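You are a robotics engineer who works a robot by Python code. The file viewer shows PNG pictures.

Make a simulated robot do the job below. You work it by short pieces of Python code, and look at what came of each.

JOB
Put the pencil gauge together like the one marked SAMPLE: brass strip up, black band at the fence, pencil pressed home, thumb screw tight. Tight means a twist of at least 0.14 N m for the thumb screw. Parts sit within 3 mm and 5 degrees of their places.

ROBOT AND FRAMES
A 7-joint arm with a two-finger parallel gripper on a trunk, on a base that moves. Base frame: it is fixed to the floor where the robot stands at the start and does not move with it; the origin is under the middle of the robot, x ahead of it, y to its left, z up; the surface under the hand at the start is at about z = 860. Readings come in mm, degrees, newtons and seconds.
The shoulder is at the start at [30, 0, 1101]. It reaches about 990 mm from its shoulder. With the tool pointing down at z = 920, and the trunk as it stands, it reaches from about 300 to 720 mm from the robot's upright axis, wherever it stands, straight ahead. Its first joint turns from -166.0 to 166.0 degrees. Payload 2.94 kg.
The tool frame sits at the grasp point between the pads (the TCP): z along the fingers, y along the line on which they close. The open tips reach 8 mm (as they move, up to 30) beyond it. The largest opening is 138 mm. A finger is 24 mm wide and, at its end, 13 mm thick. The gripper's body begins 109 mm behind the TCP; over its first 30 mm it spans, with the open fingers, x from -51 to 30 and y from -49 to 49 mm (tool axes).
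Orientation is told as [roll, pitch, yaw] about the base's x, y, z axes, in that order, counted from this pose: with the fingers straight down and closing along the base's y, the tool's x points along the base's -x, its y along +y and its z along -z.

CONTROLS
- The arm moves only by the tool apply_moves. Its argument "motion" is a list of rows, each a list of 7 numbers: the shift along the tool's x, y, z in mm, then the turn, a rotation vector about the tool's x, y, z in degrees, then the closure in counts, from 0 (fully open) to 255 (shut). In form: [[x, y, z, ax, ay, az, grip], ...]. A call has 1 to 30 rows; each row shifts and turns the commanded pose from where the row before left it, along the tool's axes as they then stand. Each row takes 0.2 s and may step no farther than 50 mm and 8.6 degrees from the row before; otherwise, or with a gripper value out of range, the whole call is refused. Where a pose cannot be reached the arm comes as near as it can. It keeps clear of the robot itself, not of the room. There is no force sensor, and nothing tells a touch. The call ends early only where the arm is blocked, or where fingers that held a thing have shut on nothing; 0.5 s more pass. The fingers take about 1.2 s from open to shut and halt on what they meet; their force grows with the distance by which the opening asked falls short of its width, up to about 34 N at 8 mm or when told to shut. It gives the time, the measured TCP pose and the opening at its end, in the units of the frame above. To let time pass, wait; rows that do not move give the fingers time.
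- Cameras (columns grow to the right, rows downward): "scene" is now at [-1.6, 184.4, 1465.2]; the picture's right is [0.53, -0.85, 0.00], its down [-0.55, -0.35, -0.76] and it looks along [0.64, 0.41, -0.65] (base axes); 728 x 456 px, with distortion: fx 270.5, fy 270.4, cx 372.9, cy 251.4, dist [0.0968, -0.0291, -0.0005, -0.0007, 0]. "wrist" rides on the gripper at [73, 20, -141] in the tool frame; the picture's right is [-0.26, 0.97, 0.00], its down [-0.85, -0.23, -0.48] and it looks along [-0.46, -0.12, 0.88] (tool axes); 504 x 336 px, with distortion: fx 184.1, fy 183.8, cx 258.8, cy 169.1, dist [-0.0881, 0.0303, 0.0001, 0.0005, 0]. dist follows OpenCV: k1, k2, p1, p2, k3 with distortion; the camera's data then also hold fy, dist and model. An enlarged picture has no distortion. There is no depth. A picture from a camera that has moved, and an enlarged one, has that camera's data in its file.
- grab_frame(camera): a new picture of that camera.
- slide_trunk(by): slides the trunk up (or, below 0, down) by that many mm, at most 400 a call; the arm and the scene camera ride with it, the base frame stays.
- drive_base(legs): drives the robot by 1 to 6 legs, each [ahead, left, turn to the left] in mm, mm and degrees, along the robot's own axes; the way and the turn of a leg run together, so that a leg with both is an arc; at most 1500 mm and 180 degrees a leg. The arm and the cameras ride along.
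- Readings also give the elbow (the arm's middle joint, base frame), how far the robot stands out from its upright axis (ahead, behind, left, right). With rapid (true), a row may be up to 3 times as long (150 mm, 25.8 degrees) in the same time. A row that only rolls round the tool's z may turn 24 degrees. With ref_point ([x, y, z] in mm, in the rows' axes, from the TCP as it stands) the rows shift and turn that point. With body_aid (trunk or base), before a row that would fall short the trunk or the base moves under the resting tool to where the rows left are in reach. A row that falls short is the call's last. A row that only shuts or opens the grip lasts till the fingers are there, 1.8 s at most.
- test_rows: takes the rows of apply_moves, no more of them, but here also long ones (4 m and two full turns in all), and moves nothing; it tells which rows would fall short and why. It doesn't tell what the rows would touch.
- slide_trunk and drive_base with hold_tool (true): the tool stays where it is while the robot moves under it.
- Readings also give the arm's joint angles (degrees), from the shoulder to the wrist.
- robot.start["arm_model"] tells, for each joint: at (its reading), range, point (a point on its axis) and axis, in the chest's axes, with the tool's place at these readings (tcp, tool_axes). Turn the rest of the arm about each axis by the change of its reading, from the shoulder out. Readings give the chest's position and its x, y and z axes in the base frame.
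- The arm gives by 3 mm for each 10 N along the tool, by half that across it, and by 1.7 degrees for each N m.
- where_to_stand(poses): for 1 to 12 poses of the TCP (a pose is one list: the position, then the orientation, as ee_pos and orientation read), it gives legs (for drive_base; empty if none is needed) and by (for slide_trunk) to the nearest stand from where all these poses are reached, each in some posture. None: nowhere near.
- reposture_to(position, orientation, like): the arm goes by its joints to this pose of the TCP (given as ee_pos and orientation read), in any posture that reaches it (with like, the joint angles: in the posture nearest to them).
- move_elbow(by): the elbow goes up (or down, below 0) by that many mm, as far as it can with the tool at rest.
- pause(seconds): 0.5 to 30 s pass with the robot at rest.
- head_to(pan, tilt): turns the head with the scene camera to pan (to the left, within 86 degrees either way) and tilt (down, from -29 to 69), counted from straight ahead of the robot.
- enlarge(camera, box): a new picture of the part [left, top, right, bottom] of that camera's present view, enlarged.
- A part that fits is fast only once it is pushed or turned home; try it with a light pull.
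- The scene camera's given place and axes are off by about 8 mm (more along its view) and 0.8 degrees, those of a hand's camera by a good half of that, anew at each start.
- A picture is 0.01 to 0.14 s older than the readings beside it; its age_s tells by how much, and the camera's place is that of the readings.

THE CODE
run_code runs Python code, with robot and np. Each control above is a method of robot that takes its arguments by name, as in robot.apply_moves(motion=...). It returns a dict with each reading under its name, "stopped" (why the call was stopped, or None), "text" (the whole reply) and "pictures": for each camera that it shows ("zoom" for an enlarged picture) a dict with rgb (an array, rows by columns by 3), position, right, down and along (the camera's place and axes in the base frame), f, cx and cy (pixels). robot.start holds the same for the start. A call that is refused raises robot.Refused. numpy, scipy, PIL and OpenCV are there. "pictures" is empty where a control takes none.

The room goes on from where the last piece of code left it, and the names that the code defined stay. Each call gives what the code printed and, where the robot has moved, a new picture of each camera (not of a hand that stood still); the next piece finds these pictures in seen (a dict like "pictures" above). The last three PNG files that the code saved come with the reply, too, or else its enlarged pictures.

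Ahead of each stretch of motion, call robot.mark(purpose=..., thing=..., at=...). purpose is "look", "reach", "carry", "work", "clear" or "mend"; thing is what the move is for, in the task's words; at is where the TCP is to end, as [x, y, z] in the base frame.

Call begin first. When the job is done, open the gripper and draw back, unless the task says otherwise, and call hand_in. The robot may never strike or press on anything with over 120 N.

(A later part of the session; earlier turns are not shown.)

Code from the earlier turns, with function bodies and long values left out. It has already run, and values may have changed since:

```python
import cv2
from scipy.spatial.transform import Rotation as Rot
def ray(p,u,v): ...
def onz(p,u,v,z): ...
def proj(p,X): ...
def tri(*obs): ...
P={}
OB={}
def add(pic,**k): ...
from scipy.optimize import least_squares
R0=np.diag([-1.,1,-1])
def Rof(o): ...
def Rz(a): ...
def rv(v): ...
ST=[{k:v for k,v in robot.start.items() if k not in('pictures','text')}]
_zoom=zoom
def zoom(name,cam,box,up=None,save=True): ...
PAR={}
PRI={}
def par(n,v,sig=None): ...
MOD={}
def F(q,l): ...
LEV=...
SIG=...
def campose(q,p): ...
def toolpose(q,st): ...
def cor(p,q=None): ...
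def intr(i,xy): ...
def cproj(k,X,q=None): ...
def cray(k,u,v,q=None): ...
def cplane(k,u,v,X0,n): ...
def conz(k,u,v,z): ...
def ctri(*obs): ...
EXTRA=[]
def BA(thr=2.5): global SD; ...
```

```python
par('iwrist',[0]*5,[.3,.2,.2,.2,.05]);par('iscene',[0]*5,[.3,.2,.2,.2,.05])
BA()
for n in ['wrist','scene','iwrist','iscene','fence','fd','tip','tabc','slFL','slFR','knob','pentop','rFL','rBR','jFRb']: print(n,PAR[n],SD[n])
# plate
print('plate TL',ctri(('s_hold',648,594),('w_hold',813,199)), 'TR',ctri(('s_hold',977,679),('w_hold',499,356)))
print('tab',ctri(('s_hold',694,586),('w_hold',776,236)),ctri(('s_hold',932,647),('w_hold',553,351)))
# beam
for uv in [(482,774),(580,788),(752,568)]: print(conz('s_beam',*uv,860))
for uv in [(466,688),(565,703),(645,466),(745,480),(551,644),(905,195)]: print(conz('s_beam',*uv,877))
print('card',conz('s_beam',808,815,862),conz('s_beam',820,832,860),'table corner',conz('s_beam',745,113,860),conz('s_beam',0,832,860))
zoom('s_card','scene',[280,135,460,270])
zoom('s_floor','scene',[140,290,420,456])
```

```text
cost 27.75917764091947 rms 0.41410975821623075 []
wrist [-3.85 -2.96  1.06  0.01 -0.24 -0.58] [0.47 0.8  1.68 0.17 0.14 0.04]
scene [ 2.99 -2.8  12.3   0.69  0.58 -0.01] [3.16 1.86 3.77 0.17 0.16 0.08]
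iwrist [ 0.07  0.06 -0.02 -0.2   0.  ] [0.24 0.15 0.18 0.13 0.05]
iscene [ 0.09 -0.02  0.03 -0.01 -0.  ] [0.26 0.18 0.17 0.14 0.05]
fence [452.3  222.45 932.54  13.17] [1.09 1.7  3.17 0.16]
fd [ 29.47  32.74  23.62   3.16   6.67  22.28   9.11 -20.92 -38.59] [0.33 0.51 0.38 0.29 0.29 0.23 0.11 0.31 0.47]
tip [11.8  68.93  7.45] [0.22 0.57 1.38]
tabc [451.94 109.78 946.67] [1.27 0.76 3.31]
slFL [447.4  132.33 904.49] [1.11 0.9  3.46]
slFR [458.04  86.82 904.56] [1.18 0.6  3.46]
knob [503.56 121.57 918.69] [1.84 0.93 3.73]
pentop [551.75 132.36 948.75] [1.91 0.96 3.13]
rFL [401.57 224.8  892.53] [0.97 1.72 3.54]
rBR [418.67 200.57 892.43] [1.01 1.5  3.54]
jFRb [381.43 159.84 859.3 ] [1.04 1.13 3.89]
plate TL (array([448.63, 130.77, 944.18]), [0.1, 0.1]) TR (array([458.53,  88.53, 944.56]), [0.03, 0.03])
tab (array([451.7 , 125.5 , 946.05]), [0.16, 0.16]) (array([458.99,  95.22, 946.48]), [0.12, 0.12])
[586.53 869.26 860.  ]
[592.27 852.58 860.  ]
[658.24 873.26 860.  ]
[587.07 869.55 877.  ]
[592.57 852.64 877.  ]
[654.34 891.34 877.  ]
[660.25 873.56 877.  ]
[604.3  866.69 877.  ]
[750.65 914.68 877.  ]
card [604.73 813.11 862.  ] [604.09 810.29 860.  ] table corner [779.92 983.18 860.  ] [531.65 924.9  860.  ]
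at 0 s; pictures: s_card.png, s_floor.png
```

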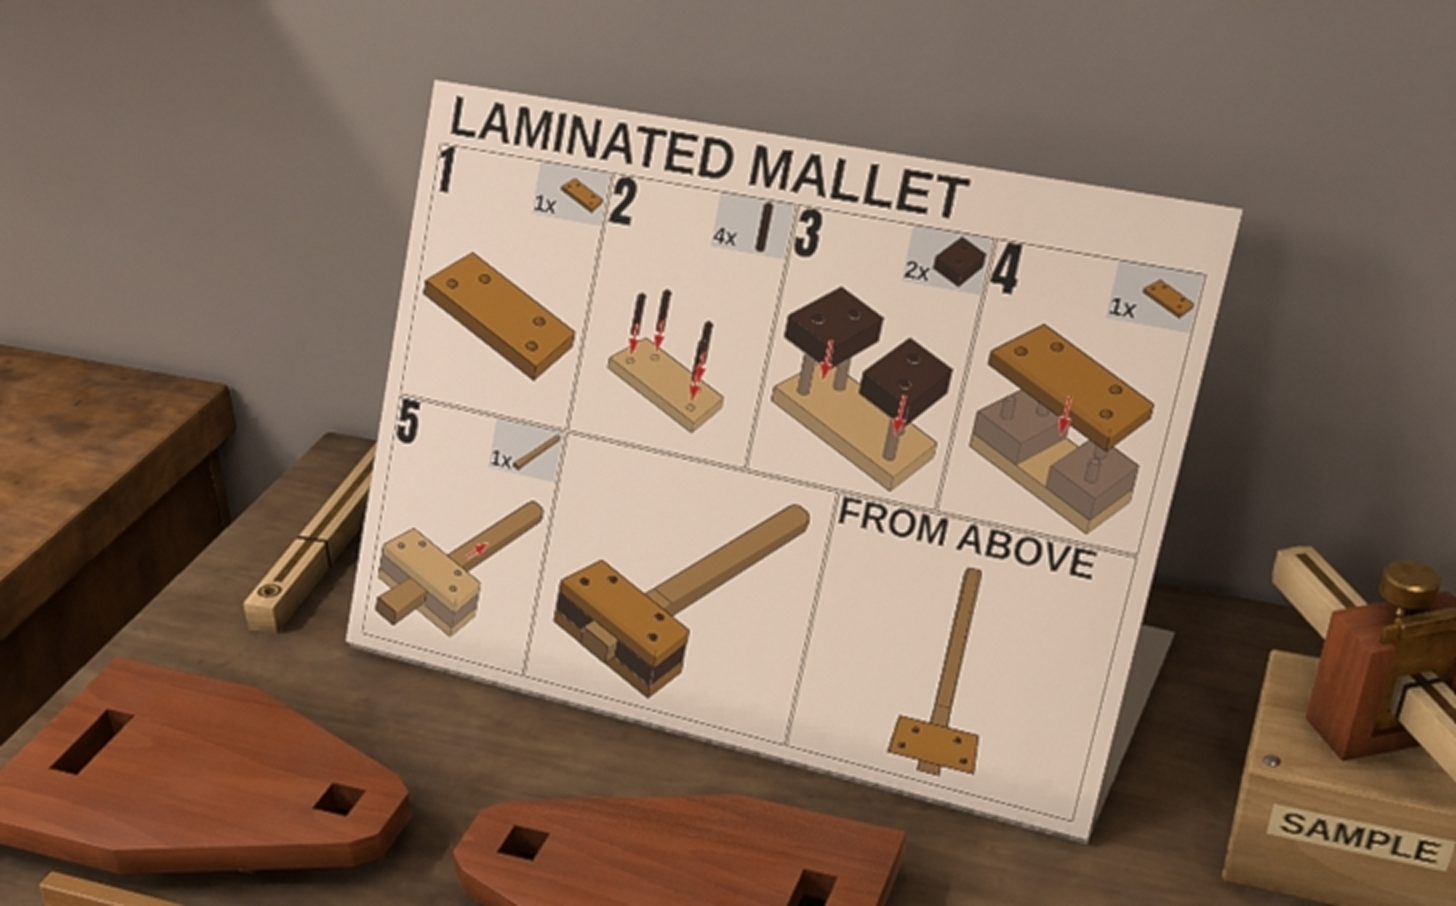

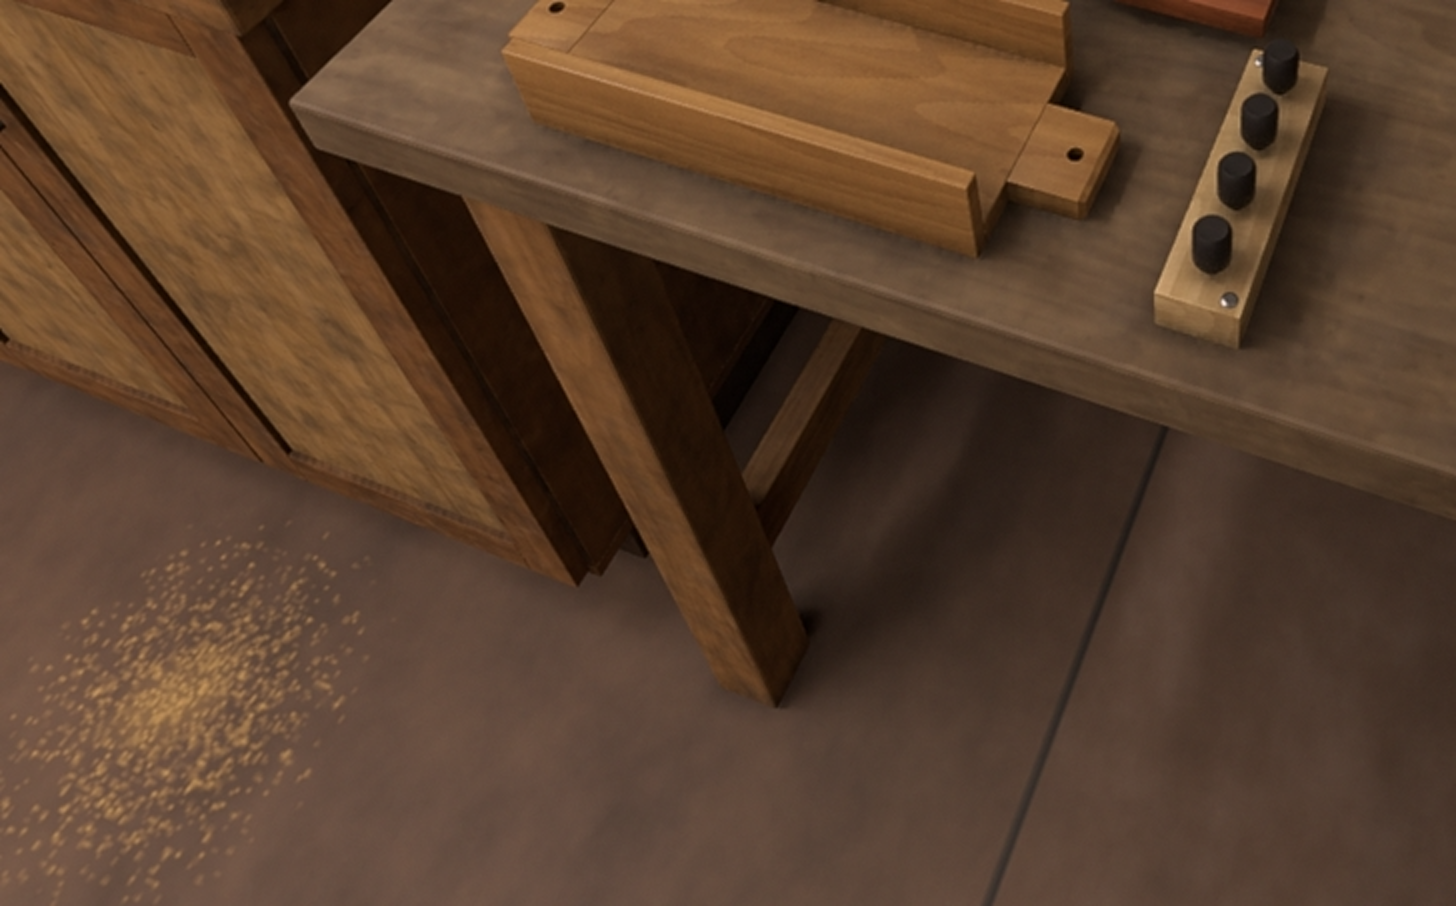

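```python
CMD={'p':np.array(ST[0]['ee_pos'],float),'R':Rof([0,0,0]),'g':0}
def mkrows(poses,p=None,R=None):
    p=CMD['p'] if p is None else p;R=CMD['R'] if R is None else R;rows=[]
    for p2,R2,g in poses:
        rows.append([*map(float,R.T@(p2-p)),*map(float,Rot.from_matrix(R.T@R2).as_rotvec(degrees=True)),int(round(g))]);p,R=p2,R2
    return rows
def path(ctrl,R2=None,g=None,step=30,astep=7,n=None,ease=True,p=None,R=None,g0=None,rspan=(0,1),gspan=(0,1)):
    "Bezier path from the commanded pose over control points"
    p=CMD['p'] if p is None else p;R=CMD['R'] if R is None else R;g0=CMD['g'] if g0 is None else g0
    R2=R if R2 is None else R2;g=g0 if g is None else g
    C=np.vstack([p,np.atleast_2d(np.array(ctrl,float))]);t=np.linspace(0,1,400)[:,None,None];B=np.repeat(C[None],400,0)
    while B.shape[1]>1: B=B[:,:-1]*(1-t)+B[:,1:]*t
    B=B[:,0];L=np.r_[0,np.cumsum(np.linalg.norm(np.diff(B,axis=0),axis=1))]
    w=Rot.from_matrix(R.T@R2).as_rotvec(degrees=True)
    for N in range(n or 1,31):
        u=np.arange(1,N+1)/N;s=(.5*u+.5*(1-np.cos(np.pi*u))/2) if ease else u
        sr=np.clip((s-rspan[0])/(rspan[1]-rspan[0]),0,1);sg=np.clip((s-gspan[0])/(gspan[1]-gspan[0]),0,1)
        if np.diff(np.r_[0,s]).max()*L[-1]<=step and np.diff(np.r_[0,sr]).max()*np.linalg.norm(w)<=astep: break
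    return [(np.array([np.interp(a*L[-1],L,B[:,i]) for i in range(3)]) if L[-1]>1e-9 else p,R@rv(w*b),g0+(g-g0)*c) for a,b,c in zip(s,sr,sg)]
def note(r):
    s={k:v for k,v in r.items() if k not in('pictures','text')}
    w=r['pictures'].get('wrist') or robot.grab_frame(camera='wrist')['pictures']['wrist']
    s['wcam']={k:v for k,v in w.items() if k!='rgb'};s['cmd']=dict(CMD);ST.append(s)
    print('st',len(ST)-1,'t',r['clock'],'pos',r['ee_pos'],r['orientation'],'gap',r['finger_gap'],'| cmd',CMD['p'],Rot.from_matrix(CMD['R']@R0).as_euler('xyz',degrees=True),'stopped',r['stopped'],'\n   joints',r['joint angles'],'chest',r['chest position'],'base',r['robot x, y, heading'])
    if r['stopped']: print(r['text'])
    return r
def run(poses,**k):
    r=robot.apply_moves(motion=mkrows(poses),**k)
    CMD.update(p=poses[-1][0].copy(),R=poses[-1][1].copy(),g=int(round(poses[-1][2])))
    return note(r)
def mark(purpose,thing,at): robot.mark(purpose=purpose,thing=thing,at=[round(float(a),1) for a in at])
def zat(name,cam,X,half,up=None,save=True):
    "enlarge round the world point X, half = half width in mm"
    g=robot.grab_frame(camera=cam)['pictures'][cam];g=dict(g);g['cam']=cam;g['st']=len(ST)-1
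    o,R=campose(PAR,g);g.update(position=o,right=R[:,0],down=R[:,1],along=R[:,2])
    uv=proj(g,X)[0];h=half*g['f']/((np.array(X)-o)@R[:,2]);H,W=g['rgb'].shape[:2];k=H/W
    return zoom(name,cam,[max(0,uv[0]-h),max(0,uv[1]-h*k),min(W,uv[0]+h),min(H,uv[1]+h*k)],up,save)
tg=np.array([452,109.8,1002.])
ps=path([[452,109.8,1080],tg],Rof([0,0,-76.8]),200,rspan=(0,.95))
print(len(ps),robot.test_rows(motion=mkrows(ps))['text'])
mark('reach','brass plate of the fence',tg)
run(ps);
```

```text
15 every row is in reach
st 1 t 3.5 pos [452.5, 110.7, 1002.0] [-0.2, -0.2, -76.9] gap 30.2 | cmd [ 452.   109.8 1002. ] [  0.    0.  -76.8] stopped None 
   joints [-29.9, 15.6, -17.7, 108.9, 5.5, 56.4, 86.7] chest [0.8, -0.1, 1102.4] base [-1.7, -0.2, -0.0]
at 4 s; pictures: scene, wrist
```

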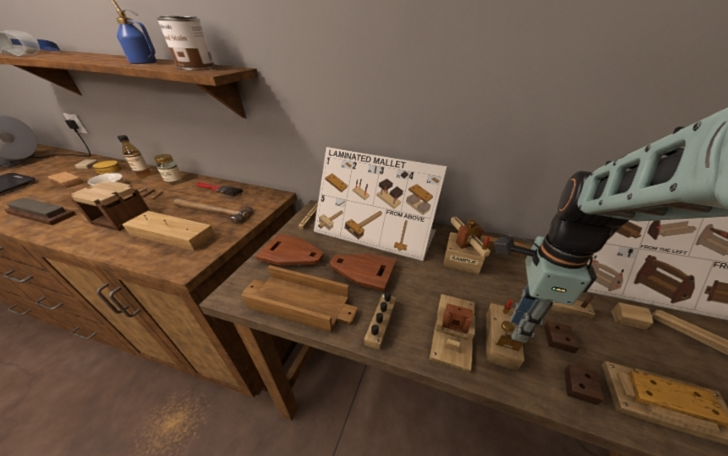

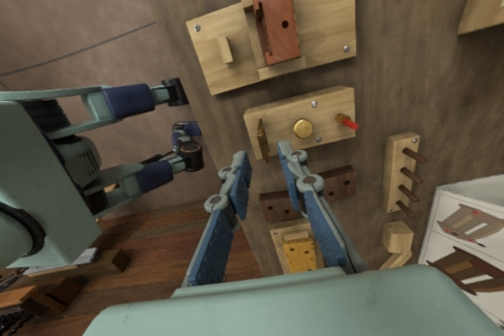

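```python
zoom('w1_hold','wrist',[225,90,365,185])
zoom('w1_fence','wrist',[185,0,365,100])
zoom('s1_hold','scene',[485,305,550,360])
print(ST[1]['wcam'])
```

```text
{'position': array([ 453.6,  184.4, 1142.6]), 'right': array([ 1.  , -0.04, -0.  ]), 'down': array([-0.03, -0.88,  0.48]), 'along': array([-0.02, -0.48, -0.88]), 'f': 184.1, 'cx': 258.8, 'cy': 169.1, 'fy': 183.8, 'dist': array([-0.09,  0.03,  0.  ,  0.  ,  0.  ]), 'model': 'radial', 'age_s': 0.026}
at 4 s; pictures: w1_hold.png, w1_fence.png, s1_hold.png
```

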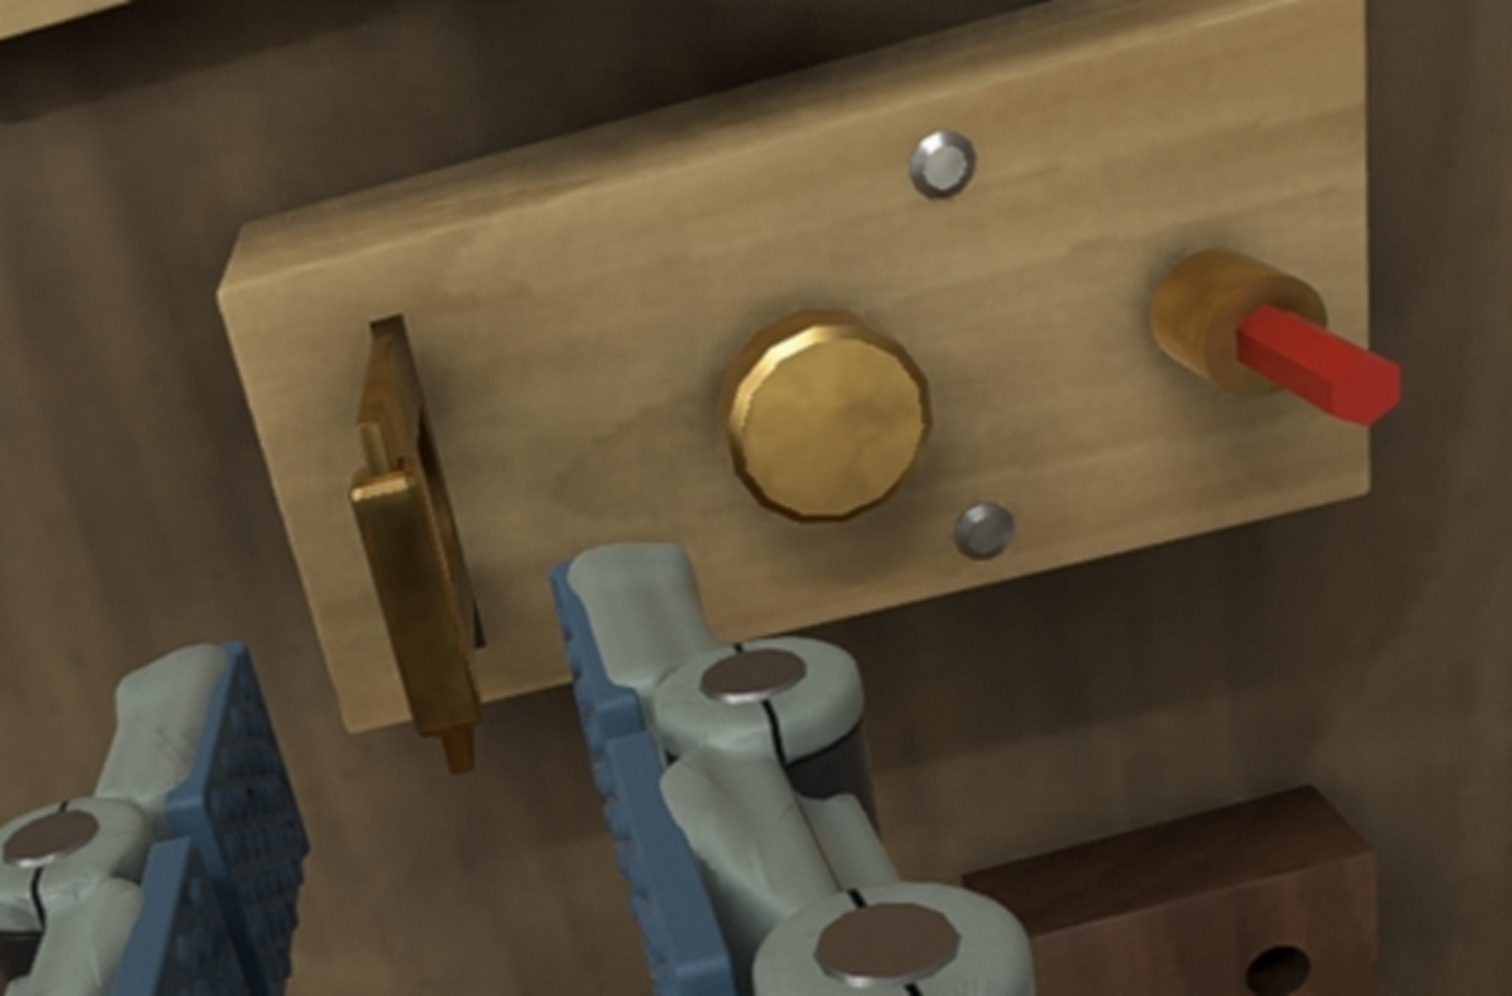

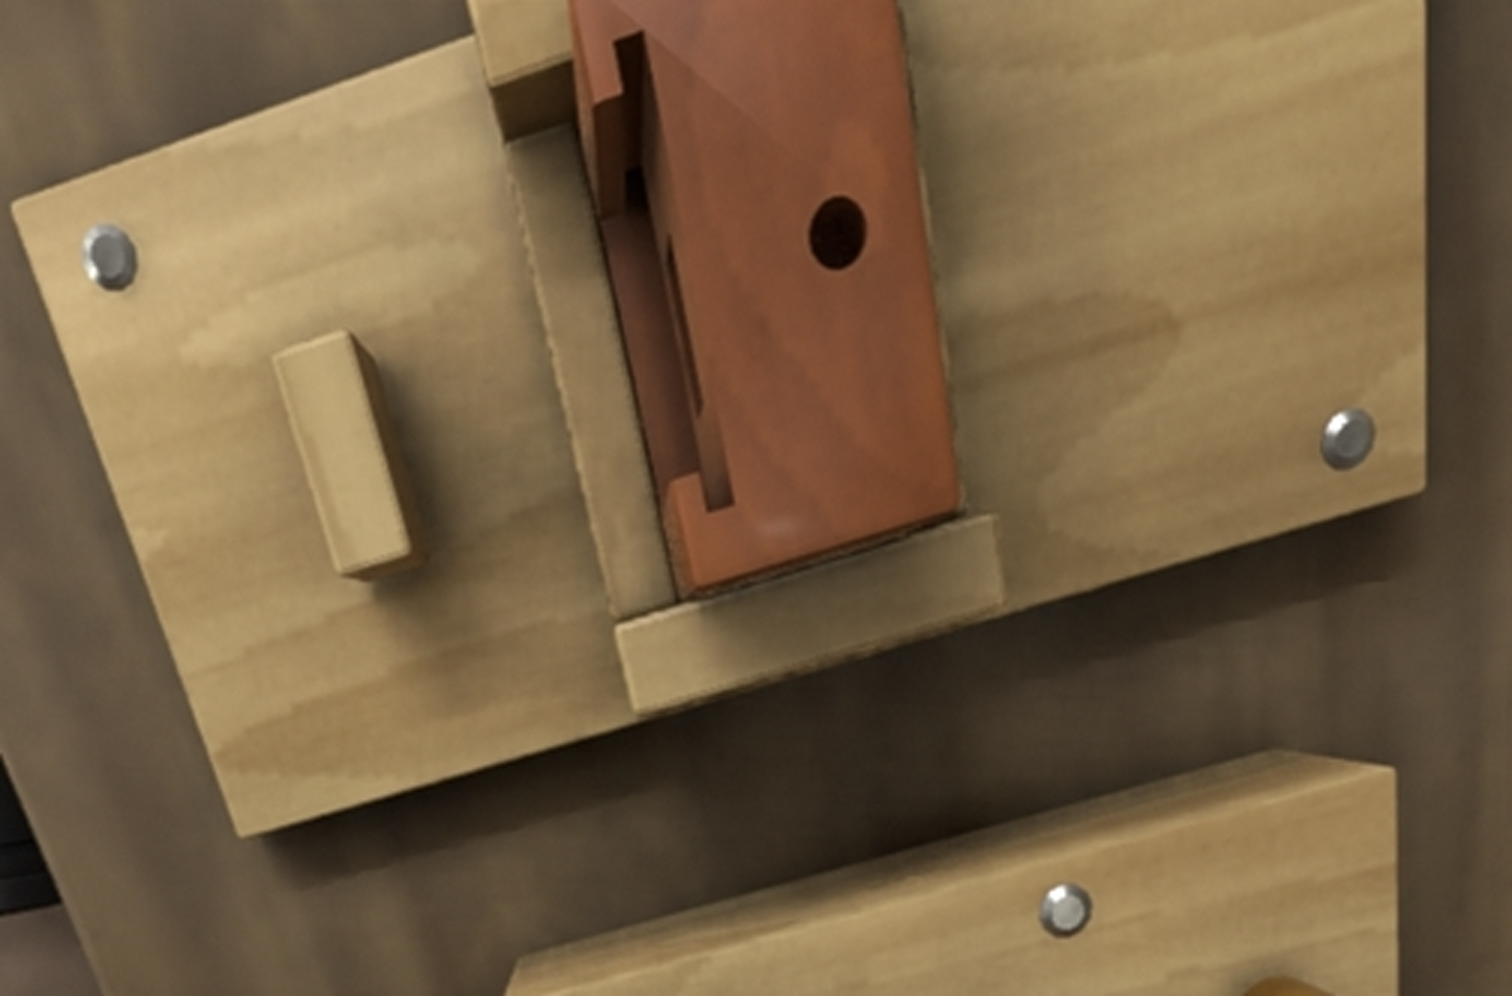

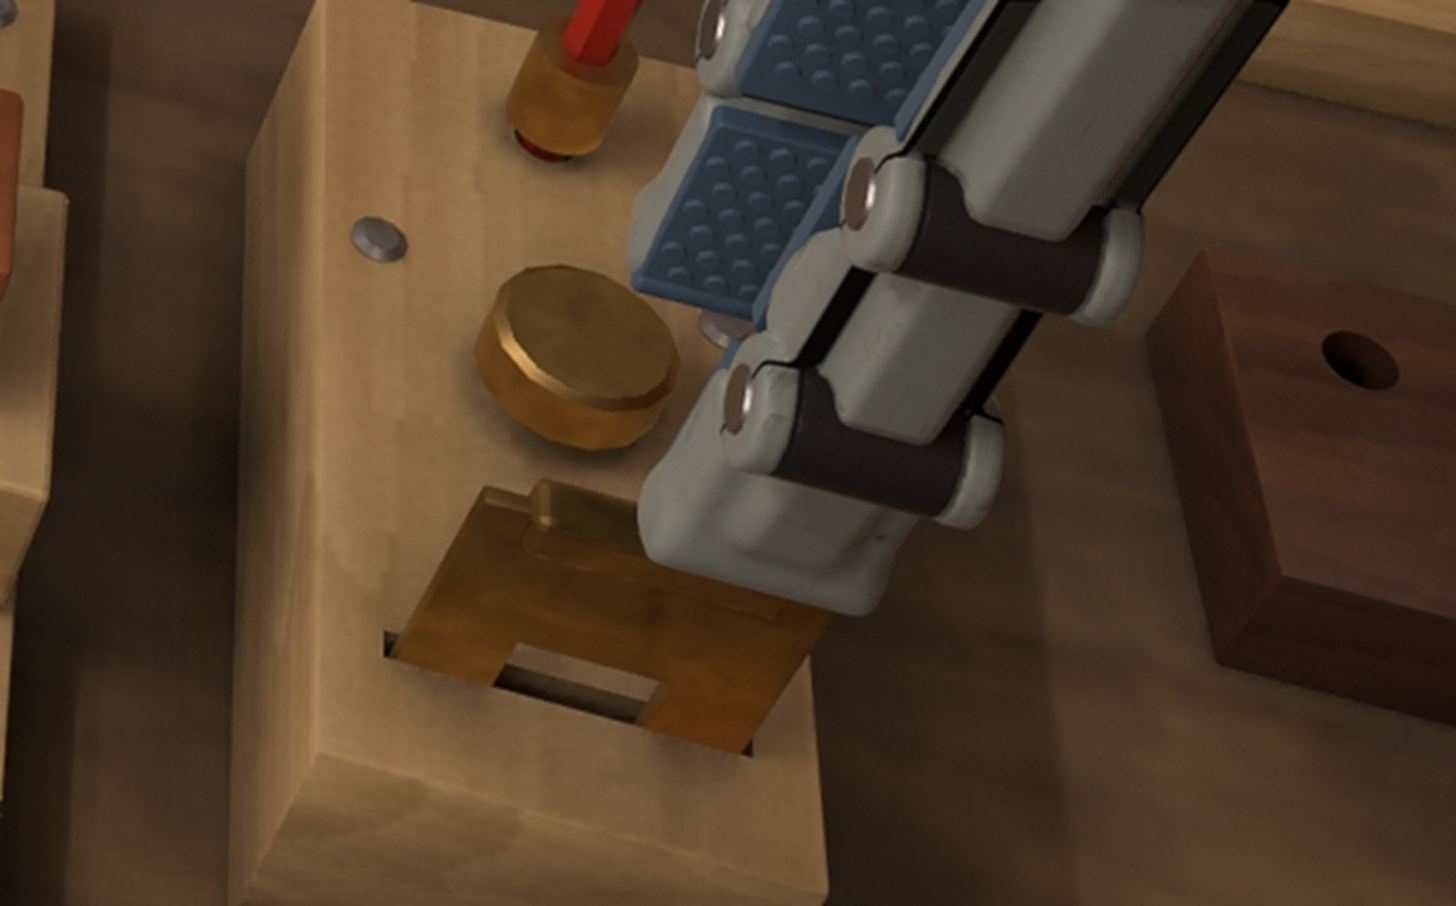

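```python
zoom('w1_far','wrist',[255,125,430,265])
zoom('w1_plate','wrist',[225,110,310,168])
zoom('w1_f2','wrist',[235,0,330,66])
```

```text
at 4 s; pictures: w1_far.png, w1_plate.png, w1_f2.png
```

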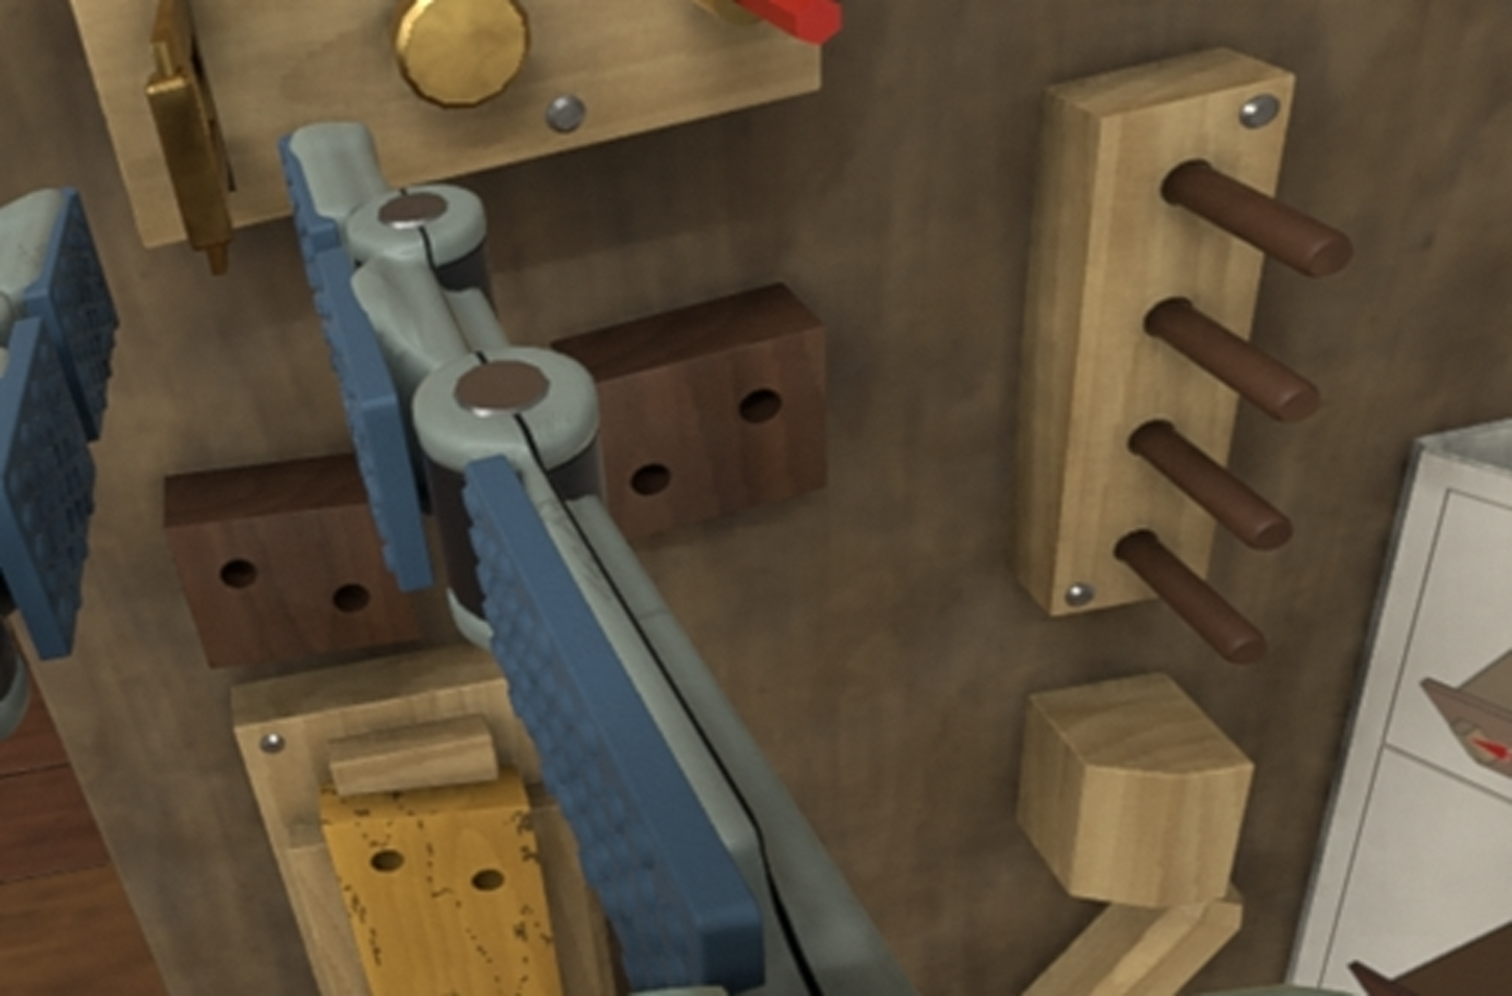

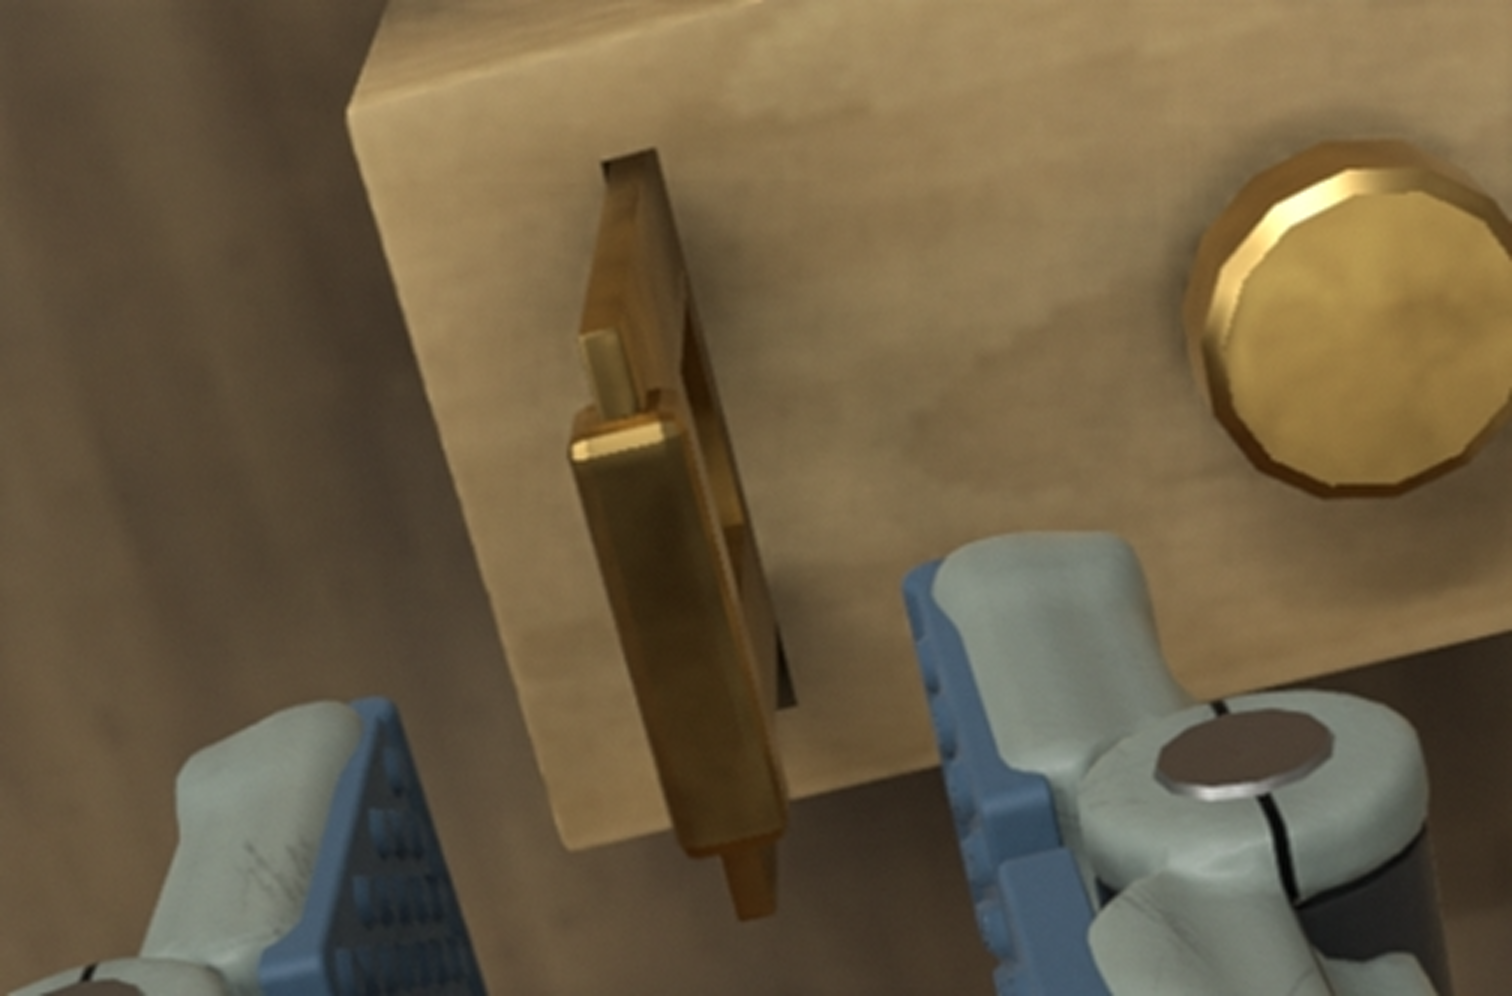

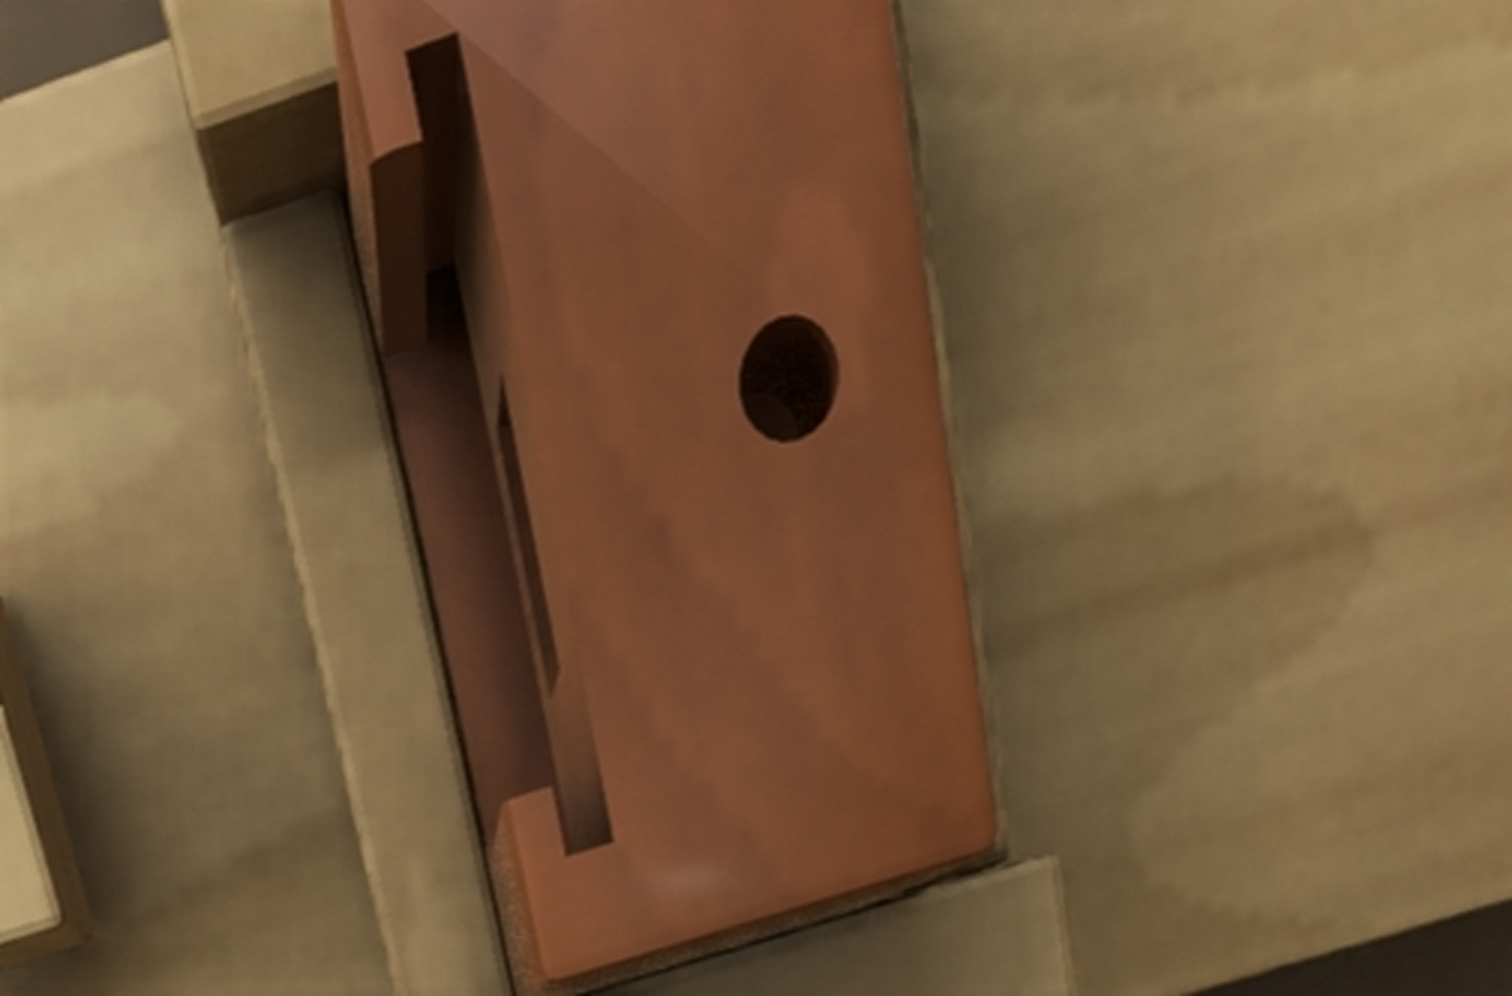

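```python
def camR(p): return np.stack([p['right'],p['down'],p['along']],1)
for s in ST:
    R=Rof(s['orientation']);print(R.T@(s['wcam']['position']-np.array(s['ee_pos'])),Rot.from_matrix(R.T@camR(s['wcam'])).as_rotvec(degrees=True))
print(P['s1_hold']['position'],P['s_hold']['position'],P['s1_hold']['along']*100,P['s_hold']['along']*100)
add('w1_hold',hscL=(943,164),hscR=(984,531),knob=(829,424),pentop=(1368,390),hBR=(1370,491),slFL=(369,322),capDL1=(753,675),capML1=(888,945),capDR1=(51,837),tipNL1=(550,569),tipNR1=(245,642))
add('w1_fence',jscF=(110,258),jscB=(1347,438),jFL=(10,204),jFR=(239,838),rFL=(271,355),rBL=(346,329),rFR=(339,577),rBR=(412,555),hole=(837,232),gFL=(613,41),gBL=(644,31),gFR=(707,512),gBR=(735,504),hscL=(1066,910),hBL=(1397,767))
add('w1_f2',hole=(789,378),gFL=(407,50),gBL=(457,33),gFR=(565,856),gBR=(613,841),fFR=(545,983),fBR=(996,843))
add('w1_far',d1=(1259,110),d2=(1079,594),b1=(759,405),b2=(650,479),b3=(350,597),b4=(238,573),y2=(272,742),y5=(386,860),y4=(488,879),hscR=(565,113))
add('s1_hold',capDR1=(738,399),capMR1=(860,194),tipNL1=(631,290),hscL=(379,239),b1=(1360,360),slFL=(383,656))
add('w1_plate',slFL=(600,162),capDL1=(1245,755))
def fingers(tag,y=30,z=0):
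    for s,sn in((1,'L'),(-1,'R')):
        for n in('capD','capM','tipN'):
            if n+sn+tag in OB:
                par(n+tag,[12,y,z]); MOD[n+sn+tag]=lambda q,T,s=s,n=n:T[0]+T[1]@(q[n+tag]*[1,s,1])
                if n=='tipN': SIG[n+sn+tag]=4
    for n,m in(('capD','capD'),('capM','capM'),('tipN','tip')):
        if n+tag in PAR: EXTRA.append(lambda q,n=n,m=m:(q[n+tag][0]-q[m][0])/.1)
fingers('1')
# tool frame taken from the wrist camera's pose
Mp=np.array([73.,20,-141]);MR=Rot.from_matrix([Rof(s['orientation']).T@camR(s['wcam']) for s in ST]).mean().as_matrix()
def toolpose(q,st):
    w=ST[st]['wcam'];o=np.array(w['position'],float);R=camR(w);k=f'nwrist{st}'
    if k in q: o=o+q[k][:3];R=rv(q[k][3:])@R
    R=R@MR.T;return o-R@Mp,R
import inspect
def noise(st,cam='wrist',s=(.3,.1)): par(f'n{cam}{st}',[0]*6,[s[0]]*3+[s[1]]*3)
def BA(thr=2.5,free=None):
    obs=[]
    for n,o in OB.items():
        if n not in MOD:
            if len({(P[k]['cam'],tuple(P[k]['position'].round())) for k in o})<2: continue
            if n not in PAR: par(n,ctri(*[(k,*uv) for k,uv in o.items()])[0])
        for k,uv in o.items(): obs.append((n,k,np.array(uv,float)))
    names=list(free or PAR);sz=np.cumsum([0]+[len(PAR[n]) for n in names])
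    def un(x): return {**PAR,**{n:x[sz[i]:sz[i+1]] for i,n in enumerate(names)}}
    G={}
    for j,(n,k,uv) in enumerate(obs): G.setdefault((P[k]['cam'],P[k]['st']),[]).append(j)
    sts={s for c,s in G}
    ff=np.array([[P[k]['f']] for n,k,uv in obs]);cc=np.array([[P[k]['cx'],P[k]['cy']]-uv for n,k,uv in obs]);sg=np.array([[SIG.get(n,1.5)] for n,k,uv in obs])
    def res(x):
        q=un(x);TT={s:toolpose(q,s) for s in sts}
        X=np.array([MOD[n](q,TT[P[k]['st']]) if n in MOD else q[n] for n,k,uv in obs]);xy=np.zeros((len(obs),2))
        for (cam,st),J in G.items():
            o,R=campose(q,P[obs[J[0]][1]]);c=(X[J]-o)@R;xy[J]=intr(q['i'+cam],c[:,:2]/c[:,2:])
        e=((xy*ff+cc)/sg).ravel();res.e=e
        r=[e/(1+(e/3)**2)**.25]
        for n,(m,s) in PRI.items(): r.append((q[n]-m)/s)
        for L in LEV:
            z=np.array([q[n][2] for n in L if n in q]);r.append((z-z.mean())/.2)
        for f in EXTRA: r.append(np.atleast_1d(f(q)))
        return np.concatenate(r)
    s=least_squares(res,np.concatenate([PAR[n] for n in names]),x_scale='jac',max_nfev=40,ftol=1e-4)
    PAR.update(un(s.x));global SD;SD=un(np.sqrt(np.abs(np.diag(np.linalg.pinv(s.jac.T@s.jac)))))
    res(s.x);r=res.e.reshape(-1,2)
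    print('cost',s.cost,'rms',np.sqrt((r**2).mean()),[(n,k,e.round(1).tolist()) for (n,k,_),e in zip(obs,r) if np.abs(e).max()>thr])
noise(0);noise(1)
BA()
def show(*ns):
    for n in ns: print(n,PAR[n],SD[n])
show('wrist','scene','iwrist','iscene','nwrist0','nwrist1','fence','fd','tip','tipN1','capD','capD1','capM','capM1','tabc','slFL','slFR','knob','pentop','rFL','rBR','jFRb')
print(toolpose(PAR,1))
```

```text
[  73.2    19.25 -141.93] [-20.06 -26.02 102.7 ]
[  71.04   17.28 -140.91] [-19.87 -25.84 102.73]
[  -1.6  184.4 1465.2] [  -1.6  184.4 1465.2] [ 64.34  40.53 -64.95] [ 64.34  40.53 -64.94]
cost 54.22748636682236 rms 0.48465717483077825 []
wrist [-5.01 -2.59 -1.51 -0.07 -0.18 -0.6 ] [0.28 0.72 1.41 0.1  0.09 0.03]
scene [ 2.05 -2.98  6.98  0.61  0.43 -0.06] [1.53 1.46 2.19 0.12 0.13 0.09]
iwrist [-0.14 -0.01  0.06 -0.13 -0.02] [0.15 0.09 0.13 0.11 0.04]
iscene [ 0.15 -0.04  0.12 -0.09 -0.02] [0.24 0.17 0.16 0.12 0.05]
nwrist0 [-0.36 -0.21 -0.3  -0.04  0.15  0.07] [0.27 0.28 0.29 0.07 0.08 0.07]
nwrist1 [ 0.35  0.21  0.3  -0.01 -0.08 -0.02] [0.27 0.28 0.29 0.09 0.08 0.07]
fence [450.1  222.66 933.04  13.21] [0.46 0.68 1.56 0.12]
fd [ 29.65  33.12  23.78   3.27   6.7   22.42   9.16 -20.99 -38.77] [0.16 0.31 0.23 0.21 0.21 0.09 0.07 0.22 0.27]
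tip [12.05 69.91  7.96] [0.21 0.39 1.37]
tipN1 [12.06 15.48 29.17] [0.23 0.3  1.56]
capD [ 13.37  83.59 -28.75] [0.3  0.33 1.46]
capD1 [13.38 29.15 -7.48] [0.29 0.12 1.46]
capM [ 13.4   84.63 -69.06] [0.3  0.35 1.46]
capM1 [ 13.38  30.14 -47.66] [0.3  0.15 1.46]
tabc [450.07 109.38 947.2 ] [0.87 0.55 2.07]
slFL [445.16 132.06 905.  ] [0.43 0.5  1.59]
slFR [456.13  86.33 904.96] [0.48 0.47 1.6 ]
knob [501.52 121.45 919.38] [0.72 0.58 1.89]
pentop [550.78 132.43 948.74] [0.61 0.52 1.59]
rFL [399.04 224.81 893.  ] [0.48 0.71 1.62]
rBR [416.34 200.45 892.88] [0.46 0.65 1.62]
jFRb [378.87 159.52 859.66] [0.52 0.59 1.71]
(array([ 450.76,  108.65, 1002.1 ]), array([[-0.23,  0.97, -0.  ],
       [ 0.97,  0.23, -0.  ],
       [-0.  , -0.  , -1.  ]]))
at 4 s; pictures: none, as the robot has not moved
```

```python
def noise(st,cam='wrist',s=(.8,.12)):
    par(f'n{cam}{st}',[0]*6,[s[0]]*3+[s[1]]*3)
def station(st):
    noise(st);EXTRA.append(lambda q:(toolpose(q,st)[0]-ST[st]['ee_pos'])/.8)
station(0);station(1)
BA();show('wrist','scene','nwrist0','nwrist1','fence','fd','tipN1','tabc','slFL','slFR')
def ori(R): return Rot.from_matrix(R@R0).as_euler('xyz',degrees=True)
for s in(0,1): T=toolpose(PAR,s);print(T[0],ori(T[1]))
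def intool(X,st=None):
    T=toolpose(PAR,len(ST)-1 if st is None else st);return (np.array(X)-T[0])@T[1]
for uv in[(570,455),(682,428),(685,858),(786,832)]: X=conz('w1_plate',*uv,946.7);print(X,intool(X))
a=ctri(('s_hold',648,594),('w_hold',813,199),('w1_plate',616,330));print(a,intool(a[0]))
a=ctri(('s_hold',977,679),('w_hold',499,356),('w1_plate',775,914));print(a,intool(a[0]))
for uv in[(579,338),(616,330),(740,920),(775,914)]: X=conz('w1_plate',*uv,944.7);print(X,intool(X))
nx=Rz(13.2)[:,0]
print('tab bottom',cplane('s_hold',700,665,PAR['tabc']-3.3*nx,nx),cplane('s_hold',905,716,PAR['tabc']-3.3*nx,nx))
print('window top',cplane('s_hold',675,737,PAR['tabc']+1*nx,nx),cplane('s_hold',808,772,PAR['tabc']+1*nx,nx))
```

```text
cost 51.55830648731314 rms 0.47334900631822174 []
wrist [-4.86 -2.41 -0.43 -0.03 -0.19 -0.6 ] [0.29 0.73 1.47 0.11 0.09 0.03]
scene [ 3.21 -2.1   9.29  0.71  0.41 -0.04] [1.87 1.56 2.67 0.13 0.14 0.1 ]
nwrist0 [-0.27  0.12 -0.84  0.06  0.04  0.07] [0.48 0.51 0.51 0.09 0.09 0.08]
nwrist1 [ 1.22  1.24  0.47  0.02 -0.11 -0.02] [0.46 0.49 0.51 0.1  0.09 0.09]
fence [451.18 223.16 932.9   13.2 ] [0.59 0.85 1.71 0.13]
fd [ 29.59  33.06  23.74   3.26   6.69  22.37   9.14 -20.88 -38.57] [0.19 0.32 0.24 0.21 0.21 0.11 0.08 0.23 0.3 ]
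tipN1 [11.86 15.34 29.25] [0.23 0.3  1.57]
tabc [451.08 110.12 946.93] [0.93 0.63 2.17]
slFL [446.26 132.81 904.86] [0.54 0.59 1.77]
slFR [457.16  87.19 904.83] [0.57 0.56 1.79]
[ 429.73   48.98 1133.66] [-0.05 -0.07  0.08]
[ 451.72  109.76 1002.23] [ -0.08  -0.09 -76.92]
[444.37 123.65 946.7 ] [15.28 -3.94 55.51]
[451.72 125.28 946.7 ] [15.21  3.58 55.5 ]
[451.41  94.28 946.7 ] [-14.92  -3.73  55.55]
[458.46  96.11 946.7 ] [-14.73   3.55  55.54]
(array([447.63, 131.19, 944.55]), [0.11, 0.12, 0.09]) [21.89  0.95 57.64]
(array([457.74,  88.82, 944.79]), [0.03, 0.03, 0.03]) [-21.67   1.2   57.47]
[445.16 130.83 944.7 ] [22.1  -1.54 57.49]
[447.57 131.3  944.7 ] [22.01  0.91 57.49]
[455.26  88.33 944.7 ] [-21.58  -1.32  57.56]
[457.76  88.75 944.7 ] [-21.74   1.2   57.56]
tab bottom [445.03 121.47 937.97] [451.18  95.28 938.85]
window top [450.   119.1  914.77] [454.15 101.43 915.06]
at 4 s; pictures: none, as the robot has not moved
```

```python
tg=CMD['p']+[-0.1,0.1,-33.3]
mark('reach','brass plate of the fence',tg)
ps=path([tg],g=222,step=12)
ps.append((tg,CMD['R'],255))
run(ps)
zoom('w2_plate','wrist',[225,120,310,178])
zoom('s2_hold','scene',[485,305,550,360])
```

```text
st 2 t 5.2 pos [451.0, 108.9, 968.7] [-0.2, -0.2, -76.9] gap 7.8 | cmd [451.9 109.9 968.7] [  0.    0.  -76.8] stopped None 
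   joints [-29.4, 18.4, -17.2, 111.1, 6.7, 51.6, 85.7] chest [0.9, -0.1, 1102.4] base [-1.7, -0.2, -0.0]
at 5 s; pictures: scene, wrist, w2_plate.png, s2_hold.png
```

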